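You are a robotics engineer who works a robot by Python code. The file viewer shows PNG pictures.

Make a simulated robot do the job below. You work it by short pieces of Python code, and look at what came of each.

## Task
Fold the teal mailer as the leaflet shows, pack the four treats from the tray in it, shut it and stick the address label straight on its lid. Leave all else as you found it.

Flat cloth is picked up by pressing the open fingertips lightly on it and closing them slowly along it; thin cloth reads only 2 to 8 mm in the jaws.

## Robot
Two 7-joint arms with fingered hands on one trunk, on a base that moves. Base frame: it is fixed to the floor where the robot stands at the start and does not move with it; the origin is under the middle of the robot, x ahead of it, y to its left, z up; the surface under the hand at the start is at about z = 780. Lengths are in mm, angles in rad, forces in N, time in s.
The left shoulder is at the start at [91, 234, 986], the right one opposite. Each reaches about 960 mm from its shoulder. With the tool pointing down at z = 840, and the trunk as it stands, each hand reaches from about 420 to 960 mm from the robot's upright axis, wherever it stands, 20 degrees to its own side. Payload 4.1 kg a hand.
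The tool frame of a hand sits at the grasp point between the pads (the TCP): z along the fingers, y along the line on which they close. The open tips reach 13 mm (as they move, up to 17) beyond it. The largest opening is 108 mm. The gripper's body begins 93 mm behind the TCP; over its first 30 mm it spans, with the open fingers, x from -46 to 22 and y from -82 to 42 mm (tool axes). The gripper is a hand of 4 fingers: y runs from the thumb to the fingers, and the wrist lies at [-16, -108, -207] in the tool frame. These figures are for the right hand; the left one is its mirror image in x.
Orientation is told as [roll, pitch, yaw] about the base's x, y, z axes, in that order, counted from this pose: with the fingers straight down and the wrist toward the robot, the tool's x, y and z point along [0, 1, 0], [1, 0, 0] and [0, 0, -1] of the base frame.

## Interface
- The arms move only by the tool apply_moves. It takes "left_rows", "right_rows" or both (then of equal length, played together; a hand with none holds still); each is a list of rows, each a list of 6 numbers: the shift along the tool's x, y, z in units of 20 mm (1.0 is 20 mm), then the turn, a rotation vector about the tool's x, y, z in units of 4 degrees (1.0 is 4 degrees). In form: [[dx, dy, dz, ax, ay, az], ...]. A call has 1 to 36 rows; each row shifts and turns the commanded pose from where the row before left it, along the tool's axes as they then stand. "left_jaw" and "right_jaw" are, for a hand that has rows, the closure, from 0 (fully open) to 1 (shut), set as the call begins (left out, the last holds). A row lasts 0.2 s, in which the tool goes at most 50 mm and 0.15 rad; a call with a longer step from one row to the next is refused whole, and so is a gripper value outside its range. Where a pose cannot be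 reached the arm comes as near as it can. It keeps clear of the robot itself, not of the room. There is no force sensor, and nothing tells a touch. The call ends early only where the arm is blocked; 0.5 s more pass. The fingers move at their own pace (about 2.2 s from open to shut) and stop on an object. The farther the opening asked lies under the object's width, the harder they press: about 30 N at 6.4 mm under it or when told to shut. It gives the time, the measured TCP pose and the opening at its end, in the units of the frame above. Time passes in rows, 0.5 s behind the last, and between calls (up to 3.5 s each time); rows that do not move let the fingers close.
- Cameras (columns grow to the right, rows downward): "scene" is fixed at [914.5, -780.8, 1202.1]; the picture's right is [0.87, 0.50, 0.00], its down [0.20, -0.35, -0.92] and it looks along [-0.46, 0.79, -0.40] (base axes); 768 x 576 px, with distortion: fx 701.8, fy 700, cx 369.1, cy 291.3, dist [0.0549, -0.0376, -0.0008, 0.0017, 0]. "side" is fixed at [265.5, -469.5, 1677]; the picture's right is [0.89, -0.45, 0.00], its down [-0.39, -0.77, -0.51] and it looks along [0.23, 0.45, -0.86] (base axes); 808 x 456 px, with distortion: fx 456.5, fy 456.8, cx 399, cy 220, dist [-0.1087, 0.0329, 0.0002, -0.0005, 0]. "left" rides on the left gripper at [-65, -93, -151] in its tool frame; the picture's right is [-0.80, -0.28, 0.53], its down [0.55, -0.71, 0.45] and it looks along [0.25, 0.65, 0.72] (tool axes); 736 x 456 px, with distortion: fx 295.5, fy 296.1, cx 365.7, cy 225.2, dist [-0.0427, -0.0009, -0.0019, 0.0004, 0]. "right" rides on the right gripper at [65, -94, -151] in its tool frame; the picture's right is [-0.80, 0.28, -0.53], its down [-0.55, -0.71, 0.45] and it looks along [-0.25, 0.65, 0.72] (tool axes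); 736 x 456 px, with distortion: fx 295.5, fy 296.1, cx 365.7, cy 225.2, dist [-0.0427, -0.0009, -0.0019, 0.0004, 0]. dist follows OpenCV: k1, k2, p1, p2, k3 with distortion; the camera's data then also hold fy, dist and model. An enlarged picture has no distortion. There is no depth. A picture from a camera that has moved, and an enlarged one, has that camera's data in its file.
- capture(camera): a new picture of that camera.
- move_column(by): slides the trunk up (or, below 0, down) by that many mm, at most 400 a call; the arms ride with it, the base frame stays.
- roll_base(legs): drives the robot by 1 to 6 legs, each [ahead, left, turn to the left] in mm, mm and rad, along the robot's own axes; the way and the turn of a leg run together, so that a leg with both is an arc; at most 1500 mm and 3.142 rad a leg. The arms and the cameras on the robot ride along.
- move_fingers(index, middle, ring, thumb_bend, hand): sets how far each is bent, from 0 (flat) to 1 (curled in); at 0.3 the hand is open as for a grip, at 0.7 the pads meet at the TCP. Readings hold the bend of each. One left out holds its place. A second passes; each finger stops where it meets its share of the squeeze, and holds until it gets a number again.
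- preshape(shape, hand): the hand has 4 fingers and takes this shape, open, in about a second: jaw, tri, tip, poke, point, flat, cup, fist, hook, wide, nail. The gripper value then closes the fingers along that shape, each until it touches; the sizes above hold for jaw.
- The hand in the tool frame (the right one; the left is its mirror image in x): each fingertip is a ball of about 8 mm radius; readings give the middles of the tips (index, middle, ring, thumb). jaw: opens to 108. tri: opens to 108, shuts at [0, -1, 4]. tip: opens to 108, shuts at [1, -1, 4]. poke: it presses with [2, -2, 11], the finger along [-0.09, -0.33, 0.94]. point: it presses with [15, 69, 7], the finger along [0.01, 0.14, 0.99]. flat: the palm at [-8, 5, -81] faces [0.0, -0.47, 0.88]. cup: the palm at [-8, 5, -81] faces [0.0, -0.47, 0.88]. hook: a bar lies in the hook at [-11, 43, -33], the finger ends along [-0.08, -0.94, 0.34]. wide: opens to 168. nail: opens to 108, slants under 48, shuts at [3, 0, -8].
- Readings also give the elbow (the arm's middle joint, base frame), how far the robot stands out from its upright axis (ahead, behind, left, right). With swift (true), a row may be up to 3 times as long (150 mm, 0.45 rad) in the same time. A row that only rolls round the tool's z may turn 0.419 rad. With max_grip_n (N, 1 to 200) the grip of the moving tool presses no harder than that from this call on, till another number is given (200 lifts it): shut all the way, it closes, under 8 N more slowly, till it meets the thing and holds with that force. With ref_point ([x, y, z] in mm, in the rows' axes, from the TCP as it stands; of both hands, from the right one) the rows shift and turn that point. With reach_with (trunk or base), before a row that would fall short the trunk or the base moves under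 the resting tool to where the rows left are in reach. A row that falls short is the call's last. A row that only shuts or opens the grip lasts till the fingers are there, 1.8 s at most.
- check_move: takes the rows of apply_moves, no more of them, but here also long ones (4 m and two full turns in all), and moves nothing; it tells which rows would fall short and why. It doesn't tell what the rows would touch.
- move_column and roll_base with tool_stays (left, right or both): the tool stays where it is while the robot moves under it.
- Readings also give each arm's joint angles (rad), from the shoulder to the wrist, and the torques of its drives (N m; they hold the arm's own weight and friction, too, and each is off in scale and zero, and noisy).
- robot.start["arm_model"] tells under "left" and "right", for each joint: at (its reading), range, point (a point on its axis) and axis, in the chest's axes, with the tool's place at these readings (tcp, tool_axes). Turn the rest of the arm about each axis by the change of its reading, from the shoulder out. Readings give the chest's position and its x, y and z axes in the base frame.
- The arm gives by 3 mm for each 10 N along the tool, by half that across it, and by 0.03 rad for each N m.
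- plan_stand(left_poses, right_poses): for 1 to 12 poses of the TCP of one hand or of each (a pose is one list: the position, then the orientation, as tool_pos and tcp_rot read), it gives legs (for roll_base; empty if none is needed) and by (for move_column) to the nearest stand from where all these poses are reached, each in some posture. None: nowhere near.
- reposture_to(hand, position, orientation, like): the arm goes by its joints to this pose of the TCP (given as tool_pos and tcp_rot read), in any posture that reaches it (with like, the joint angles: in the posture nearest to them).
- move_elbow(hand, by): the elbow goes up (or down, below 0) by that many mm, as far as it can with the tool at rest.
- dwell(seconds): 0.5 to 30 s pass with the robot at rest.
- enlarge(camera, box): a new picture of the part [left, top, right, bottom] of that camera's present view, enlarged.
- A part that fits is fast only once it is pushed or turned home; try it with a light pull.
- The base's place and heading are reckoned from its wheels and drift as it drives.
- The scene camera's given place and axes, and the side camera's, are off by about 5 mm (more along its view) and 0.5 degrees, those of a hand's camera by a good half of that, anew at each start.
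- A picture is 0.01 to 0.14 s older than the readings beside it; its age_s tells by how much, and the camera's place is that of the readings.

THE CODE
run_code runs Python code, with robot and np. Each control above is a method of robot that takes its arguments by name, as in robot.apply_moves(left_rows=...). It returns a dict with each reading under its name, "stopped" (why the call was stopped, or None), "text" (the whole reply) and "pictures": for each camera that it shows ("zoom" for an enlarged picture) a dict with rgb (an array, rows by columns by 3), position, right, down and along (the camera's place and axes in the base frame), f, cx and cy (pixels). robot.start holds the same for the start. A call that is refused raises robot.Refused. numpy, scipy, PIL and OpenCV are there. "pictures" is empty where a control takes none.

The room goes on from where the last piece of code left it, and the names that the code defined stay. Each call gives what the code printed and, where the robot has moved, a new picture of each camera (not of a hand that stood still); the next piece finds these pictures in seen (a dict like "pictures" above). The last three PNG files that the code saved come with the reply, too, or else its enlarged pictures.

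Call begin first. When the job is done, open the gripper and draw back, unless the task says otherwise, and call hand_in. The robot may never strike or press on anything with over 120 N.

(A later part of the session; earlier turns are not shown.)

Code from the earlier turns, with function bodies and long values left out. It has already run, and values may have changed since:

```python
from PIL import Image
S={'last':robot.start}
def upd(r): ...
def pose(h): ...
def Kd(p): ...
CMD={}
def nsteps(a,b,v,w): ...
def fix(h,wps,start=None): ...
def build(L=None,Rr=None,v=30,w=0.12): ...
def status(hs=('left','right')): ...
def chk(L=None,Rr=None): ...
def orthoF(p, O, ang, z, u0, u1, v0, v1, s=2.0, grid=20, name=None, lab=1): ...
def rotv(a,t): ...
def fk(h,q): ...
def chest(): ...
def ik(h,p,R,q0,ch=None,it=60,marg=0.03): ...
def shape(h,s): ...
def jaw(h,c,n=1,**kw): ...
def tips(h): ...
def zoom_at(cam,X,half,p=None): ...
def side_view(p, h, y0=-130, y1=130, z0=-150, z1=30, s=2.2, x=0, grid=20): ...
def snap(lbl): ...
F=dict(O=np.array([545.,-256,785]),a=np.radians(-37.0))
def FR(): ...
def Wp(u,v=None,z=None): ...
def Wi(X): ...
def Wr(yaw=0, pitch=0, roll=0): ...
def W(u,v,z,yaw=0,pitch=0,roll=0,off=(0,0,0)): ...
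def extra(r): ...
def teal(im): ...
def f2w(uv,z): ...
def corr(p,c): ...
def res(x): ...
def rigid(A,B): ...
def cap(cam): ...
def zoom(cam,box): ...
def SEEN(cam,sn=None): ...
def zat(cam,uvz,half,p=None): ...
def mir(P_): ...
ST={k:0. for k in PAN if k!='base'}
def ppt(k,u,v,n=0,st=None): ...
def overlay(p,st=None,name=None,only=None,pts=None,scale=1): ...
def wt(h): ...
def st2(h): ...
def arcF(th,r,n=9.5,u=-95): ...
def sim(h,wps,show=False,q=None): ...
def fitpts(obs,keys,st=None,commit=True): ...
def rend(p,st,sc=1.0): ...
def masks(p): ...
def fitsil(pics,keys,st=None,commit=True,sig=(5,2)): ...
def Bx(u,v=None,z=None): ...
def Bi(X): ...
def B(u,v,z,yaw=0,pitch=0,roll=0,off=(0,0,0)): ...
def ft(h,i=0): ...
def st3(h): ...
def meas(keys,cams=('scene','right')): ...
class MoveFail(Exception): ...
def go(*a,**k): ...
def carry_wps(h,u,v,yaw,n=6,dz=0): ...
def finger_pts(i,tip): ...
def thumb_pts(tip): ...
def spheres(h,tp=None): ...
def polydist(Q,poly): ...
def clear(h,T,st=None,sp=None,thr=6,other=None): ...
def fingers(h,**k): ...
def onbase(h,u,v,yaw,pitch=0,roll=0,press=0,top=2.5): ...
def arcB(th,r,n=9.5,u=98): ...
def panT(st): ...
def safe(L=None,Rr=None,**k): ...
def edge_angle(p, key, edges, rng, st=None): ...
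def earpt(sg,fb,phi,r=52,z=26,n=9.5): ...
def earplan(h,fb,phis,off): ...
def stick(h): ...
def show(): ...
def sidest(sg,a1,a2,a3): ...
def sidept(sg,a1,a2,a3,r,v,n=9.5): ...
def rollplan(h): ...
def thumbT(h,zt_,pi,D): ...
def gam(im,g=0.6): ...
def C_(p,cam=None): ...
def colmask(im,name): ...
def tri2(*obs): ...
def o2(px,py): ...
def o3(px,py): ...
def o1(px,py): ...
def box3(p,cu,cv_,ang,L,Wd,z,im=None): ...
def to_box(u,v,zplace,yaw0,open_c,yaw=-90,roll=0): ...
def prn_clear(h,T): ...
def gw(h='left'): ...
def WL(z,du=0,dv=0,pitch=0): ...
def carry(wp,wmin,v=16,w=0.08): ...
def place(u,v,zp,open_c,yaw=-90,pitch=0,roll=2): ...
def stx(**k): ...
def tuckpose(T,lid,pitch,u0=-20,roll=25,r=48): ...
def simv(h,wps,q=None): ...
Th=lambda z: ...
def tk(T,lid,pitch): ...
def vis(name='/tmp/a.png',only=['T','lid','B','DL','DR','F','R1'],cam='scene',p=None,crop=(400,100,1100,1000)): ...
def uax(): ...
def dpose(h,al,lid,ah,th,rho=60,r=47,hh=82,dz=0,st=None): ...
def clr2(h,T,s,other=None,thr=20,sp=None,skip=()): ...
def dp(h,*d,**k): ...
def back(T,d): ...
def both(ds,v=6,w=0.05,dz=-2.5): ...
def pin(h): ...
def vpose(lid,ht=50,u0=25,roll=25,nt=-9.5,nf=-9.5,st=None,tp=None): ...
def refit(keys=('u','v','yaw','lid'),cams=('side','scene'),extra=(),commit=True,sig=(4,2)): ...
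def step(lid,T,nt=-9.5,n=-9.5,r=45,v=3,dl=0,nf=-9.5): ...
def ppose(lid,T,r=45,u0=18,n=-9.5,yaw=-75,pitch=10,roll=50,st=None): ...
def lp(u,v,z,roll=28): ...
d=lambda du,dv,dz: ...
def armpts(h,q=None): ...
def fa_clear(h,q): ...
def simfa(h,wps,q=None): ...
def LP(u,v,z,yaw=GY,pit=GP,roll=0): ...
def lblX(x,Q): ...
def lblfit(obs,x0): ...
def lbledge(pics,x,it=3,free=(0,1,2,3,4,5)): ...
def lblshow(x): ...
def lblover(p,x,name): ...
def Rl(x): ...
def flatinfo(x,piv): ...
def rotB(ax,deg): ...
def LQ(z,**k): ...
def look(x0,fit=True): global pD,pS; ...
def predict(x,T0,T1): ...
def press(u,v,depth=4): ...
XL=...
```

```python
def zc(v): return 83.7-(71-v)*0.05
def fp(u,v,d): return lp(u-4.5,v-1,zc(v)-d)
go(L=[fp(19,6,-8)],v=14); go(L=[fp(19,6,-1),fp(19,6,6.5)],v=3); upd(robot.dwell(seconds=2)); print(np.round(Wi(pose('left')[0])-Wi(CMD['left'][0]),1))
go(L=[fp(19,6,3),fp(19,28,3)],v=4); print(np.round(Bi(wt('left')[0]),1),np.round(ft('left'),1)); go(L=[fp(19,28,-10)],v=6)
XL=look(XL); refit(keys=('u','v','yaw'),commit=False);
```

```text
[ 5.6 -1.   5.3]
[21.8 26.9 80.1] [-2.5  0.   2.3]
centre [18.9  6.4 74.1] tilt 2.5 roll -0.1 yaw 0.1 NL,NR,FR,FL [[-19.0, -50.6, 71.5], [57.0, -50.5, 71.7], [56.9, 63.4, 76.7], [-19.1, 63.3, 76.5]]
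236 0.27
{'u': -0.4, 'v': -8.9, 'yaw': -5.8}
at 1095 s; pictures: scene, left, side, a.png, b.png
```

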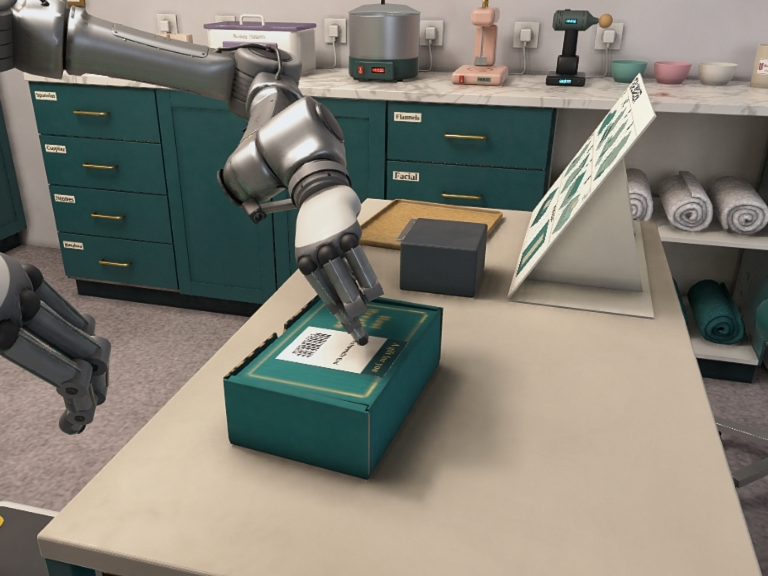

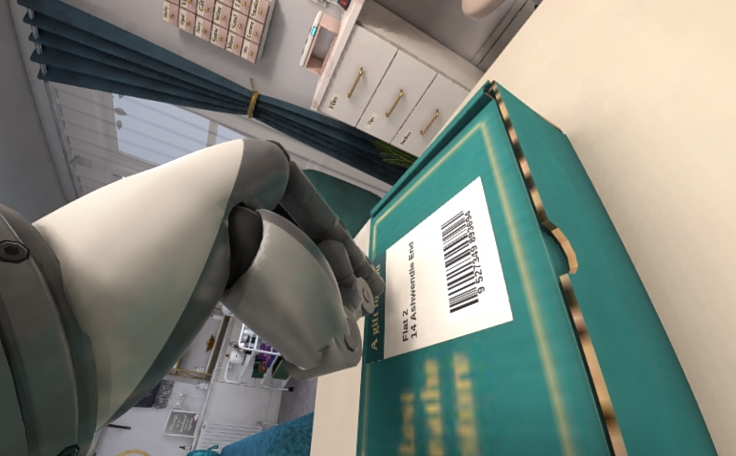

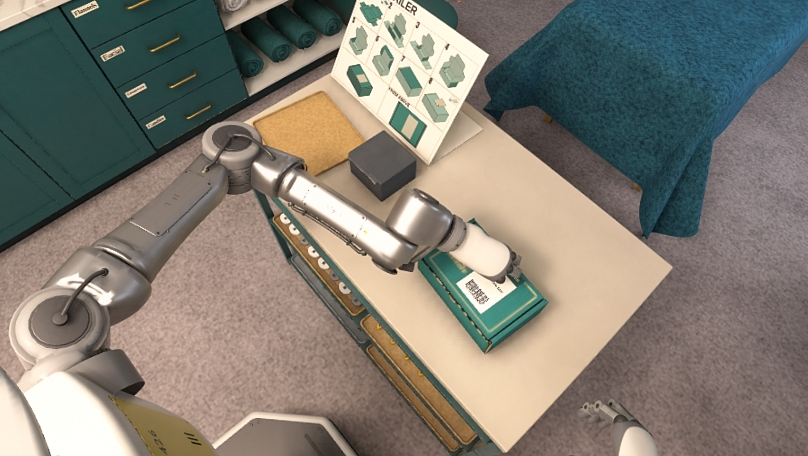

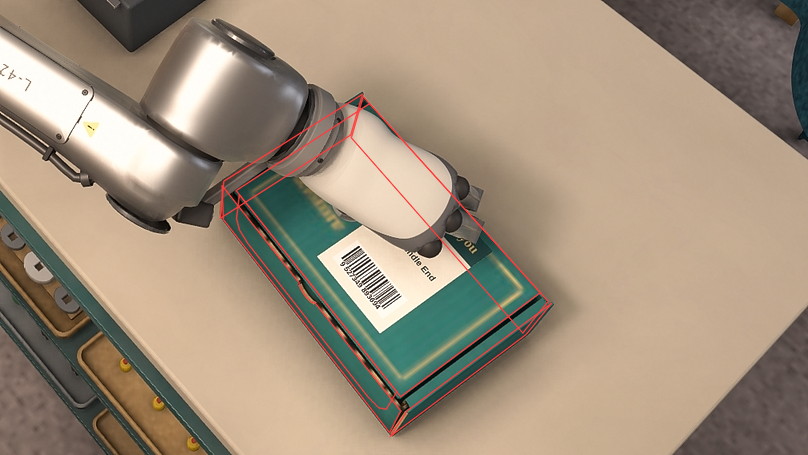

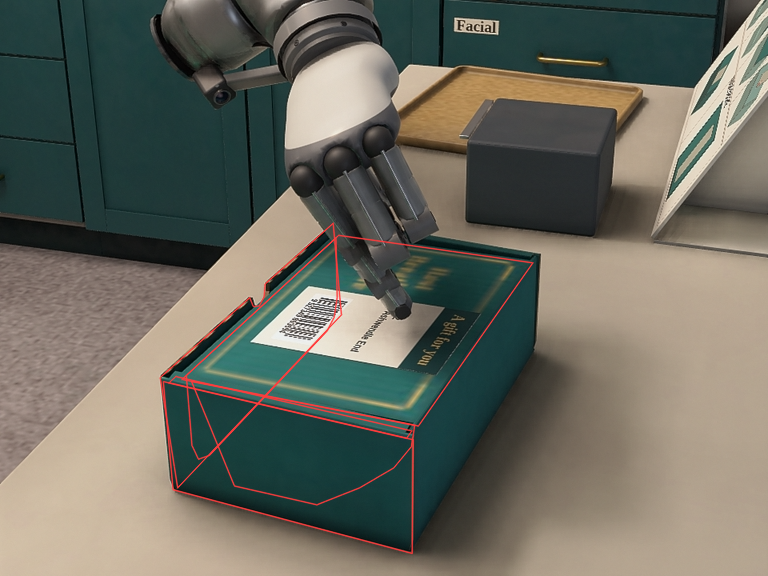

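```python
go(L=[fp(-12,56,-10)],v=12); go(L=[fp(-12,56,3)],v=3)
wp=[]
for i,u in enumerate((-12,3,18,33,48)):
    vs=(56,-44) if i%2==0 else (-44,56)
    wp+=[fp(u,vs[0],3),fp(u,vs[1],3)]
go(L=wp,v=8); print(np.round(Bi(wt('left')[0]),1)); go(L=[fp(48,-44,-15)],v=5); go(L=[lp(30,-50,170)],v=20)
shape('left','jaw')
wp=[W(-120,-90,220,-55,10,0),W(-260,-130,230,-30,5,-10)]; simfa('left',wp)
safe(L=wp,Rr=[W(310,-130,200,20,5,20),W(320,-130,230,20,5,15)],v=25,lj=0.0,rj=0.0); jaw('left',0.0,n=3)
upd(robot.dwell(seconds=8)); XL=look(XL)
ps=zat('side',(0,-10,72),130); orthoF(ps,Wp(ST['u'],ST['v'],0),F['a']+np.radians(ST['yaw']),781+74,-130,130,-90,90,3,name='/tmp/c.png');
```

```text
[ 44.3 -50.8  79.5]
   [-120.  -90.  220.] err 0.0 margin 0.29 forearm 248 [ 1.28  1.24 -1.11  2.22  1.38 -0.79  0.4 ] [-225. -220.  386.]
   [-260. -130.  230.] err 0.0 margin 0.20 forearm 348 [ 1.18  1.62 -1.06  2.31  1.52 -0.76  0.61] [-331. -268.  405.]
centre [26.3 10.3 74. ] tilt 2.5 roll -0.5 yaw -1.6 NL,NR,FR,FL [[-13.2, -45.5, 71.2], [62.7, -47.7, 71.8], [65.9, 66.1, 76.8], [-10.0, 68.3, 76.2]]
88 0.82
at 1130 s; pictures: scene, right, left, side, a.png, b.png, c.png
```

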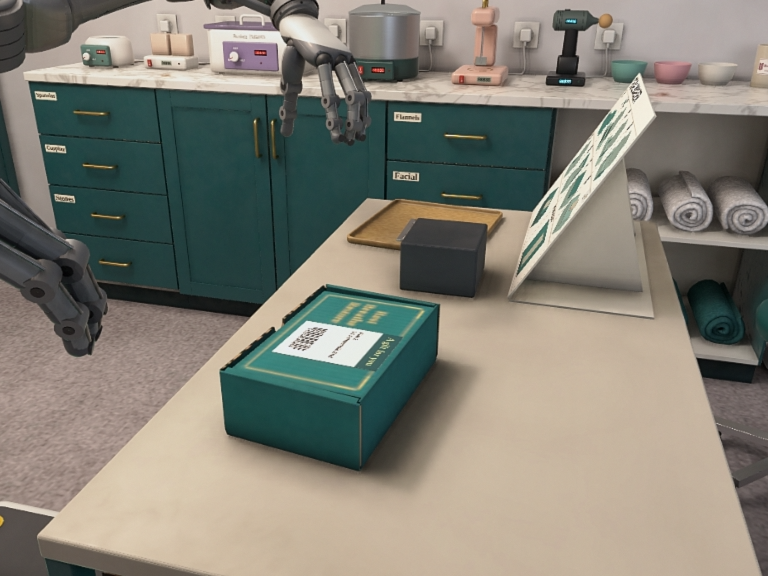

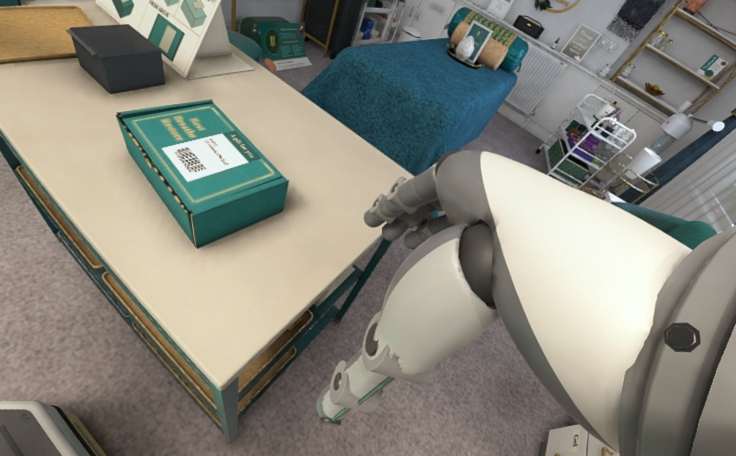

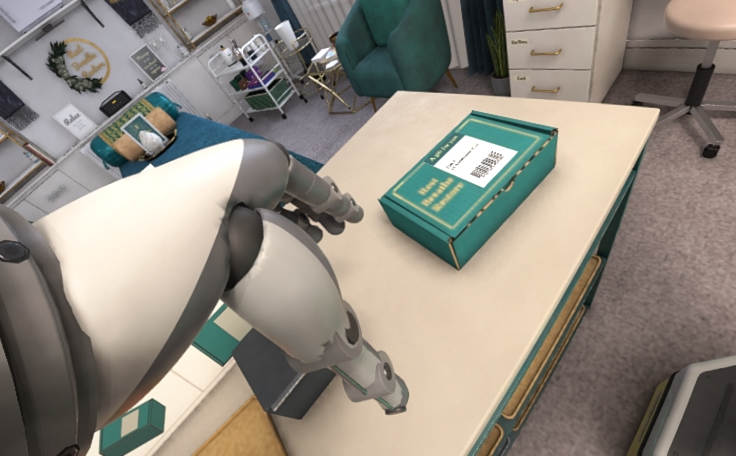

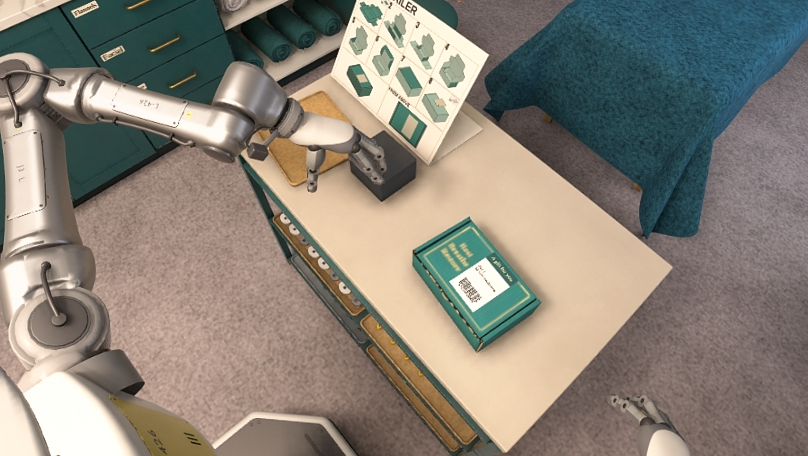

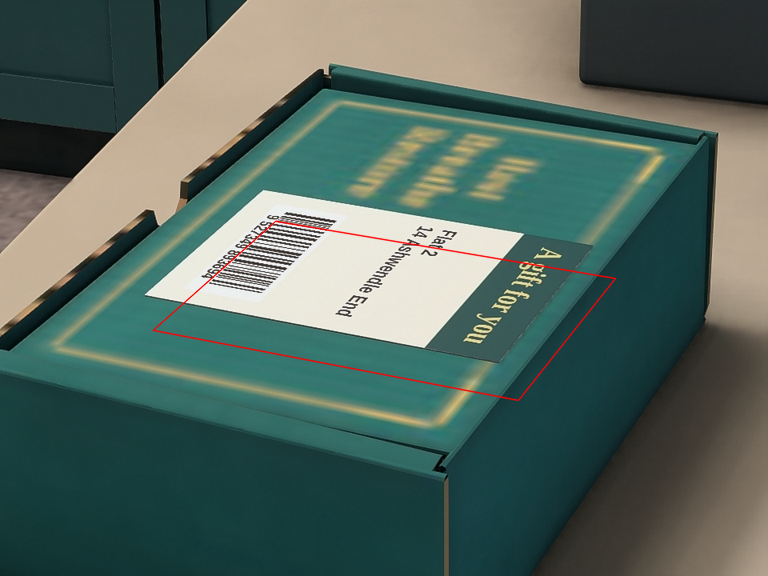

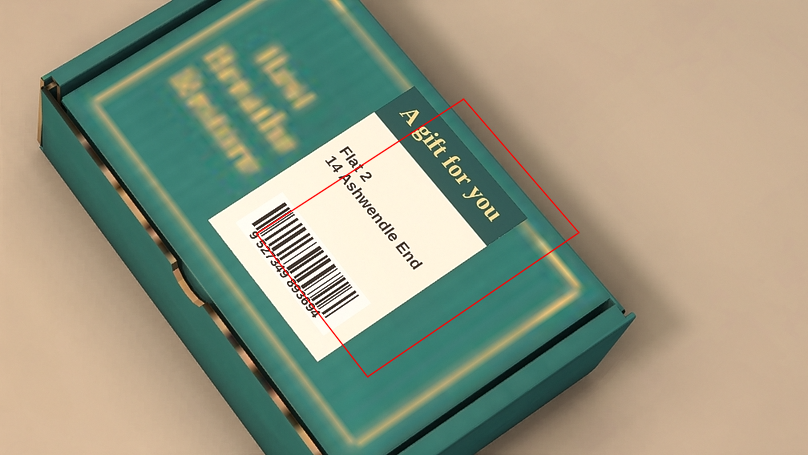

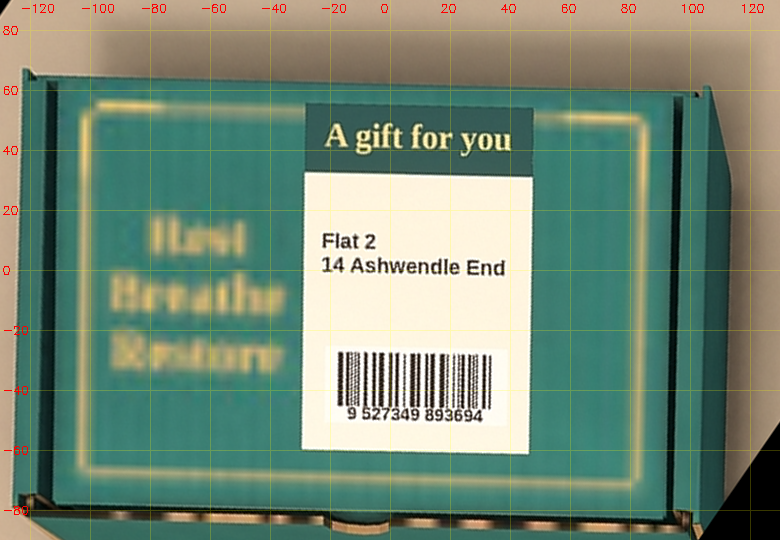

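```python
ST.update(u=-10,v=-17.5,yaw=-7.2,lid=92.5)
ps=[zat('side',(-10,-18,60),170),zat('scene',(-10,-18,60),170)]; fitsil(ps,['u','v','yaw'],sig=(4,2))
x0=np.r_[Bx(19,6.3,74),2.5,0,ST['yaw']]; XL=look(x0)
pz=zat('side',(-10,-18,72),130); orthoF(pz,Wp(ST['u'],ST['v'],0),F['a']+np.radians(ST['yaw']),781+74,-130,130,-90,90,3,name='/tmp/a.png')
a=robot.start['pictures']['scene']['rgb']; b=cap('scene')['rgb']; Image.fromarray(np.hstack([a,b])).save('/tmp/b.png')
pl=zoom('left',[360,90,600,290]); Image.fromarray(pl['rgb']).save('/tmp/c.png')
print(S['last']['left_grip_width'],S['last']['right_grip_width'])
```

```text
{'u': -11.2, 'v': -16.5, 'yaw': -7.2}
centre [19.7  5.8 74. ] tilt 2.4 roll -0.2 yaw -0.1 NL,NR,FR,FL [[-18.4, -51.1, 71.5], [57.6, -51.2, 71.7], [57.8, 62.7, 76.6], [-18.2, 62.8, 76.3]]
320 0.26
105.1 103.9
at 1130 s; pictures: a.png, b.png, c.png
```

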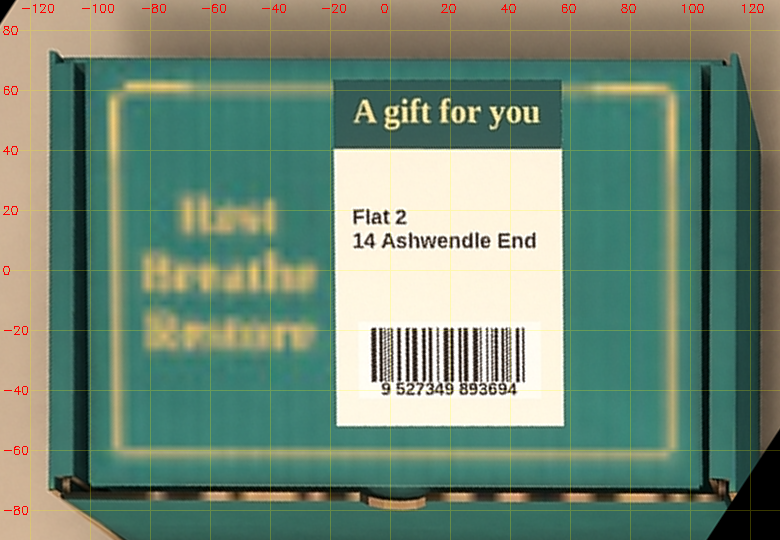

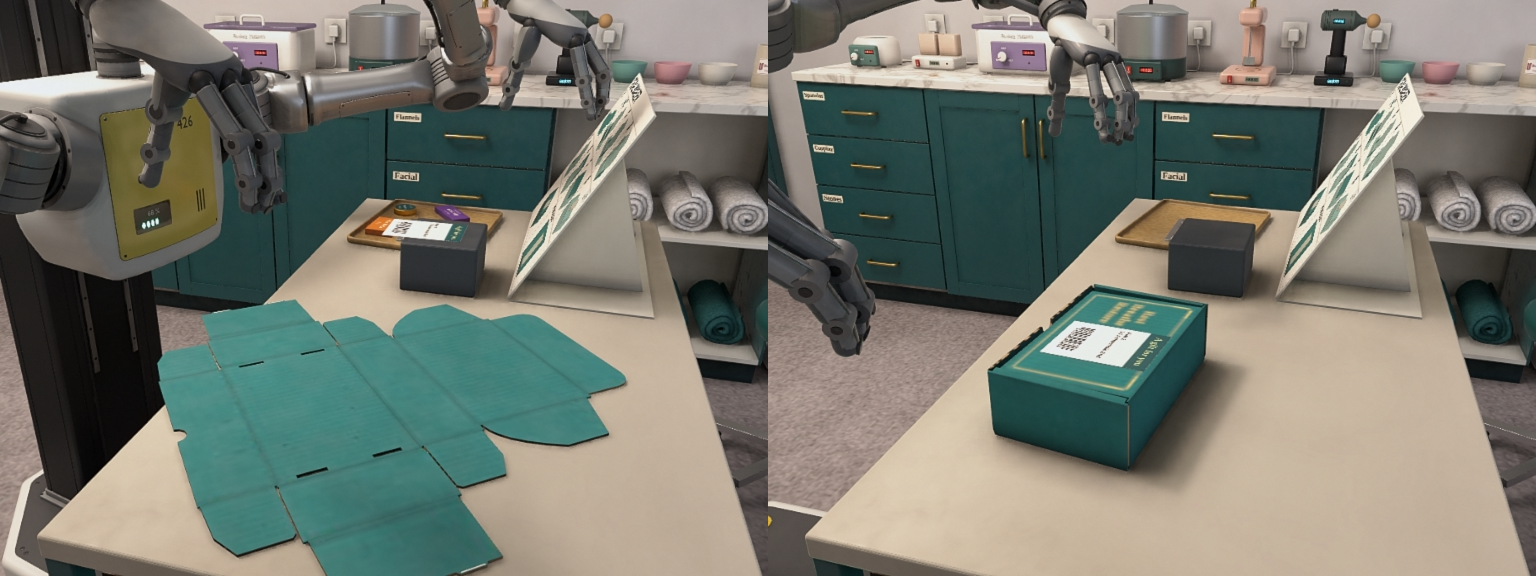

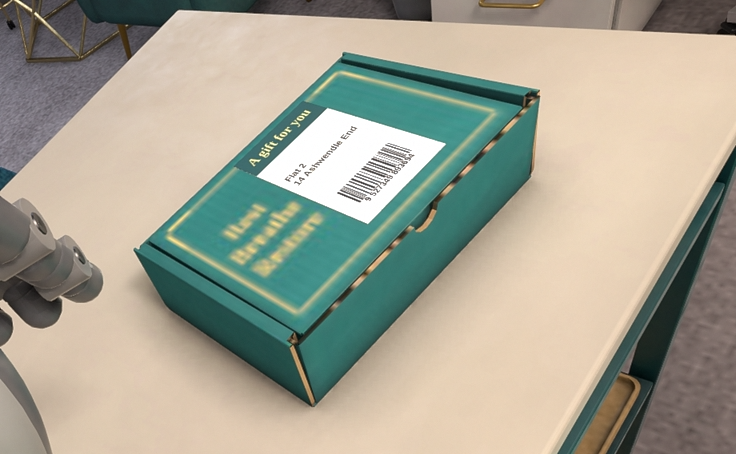

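Request:
hand_in()

```text
Handed in.
```

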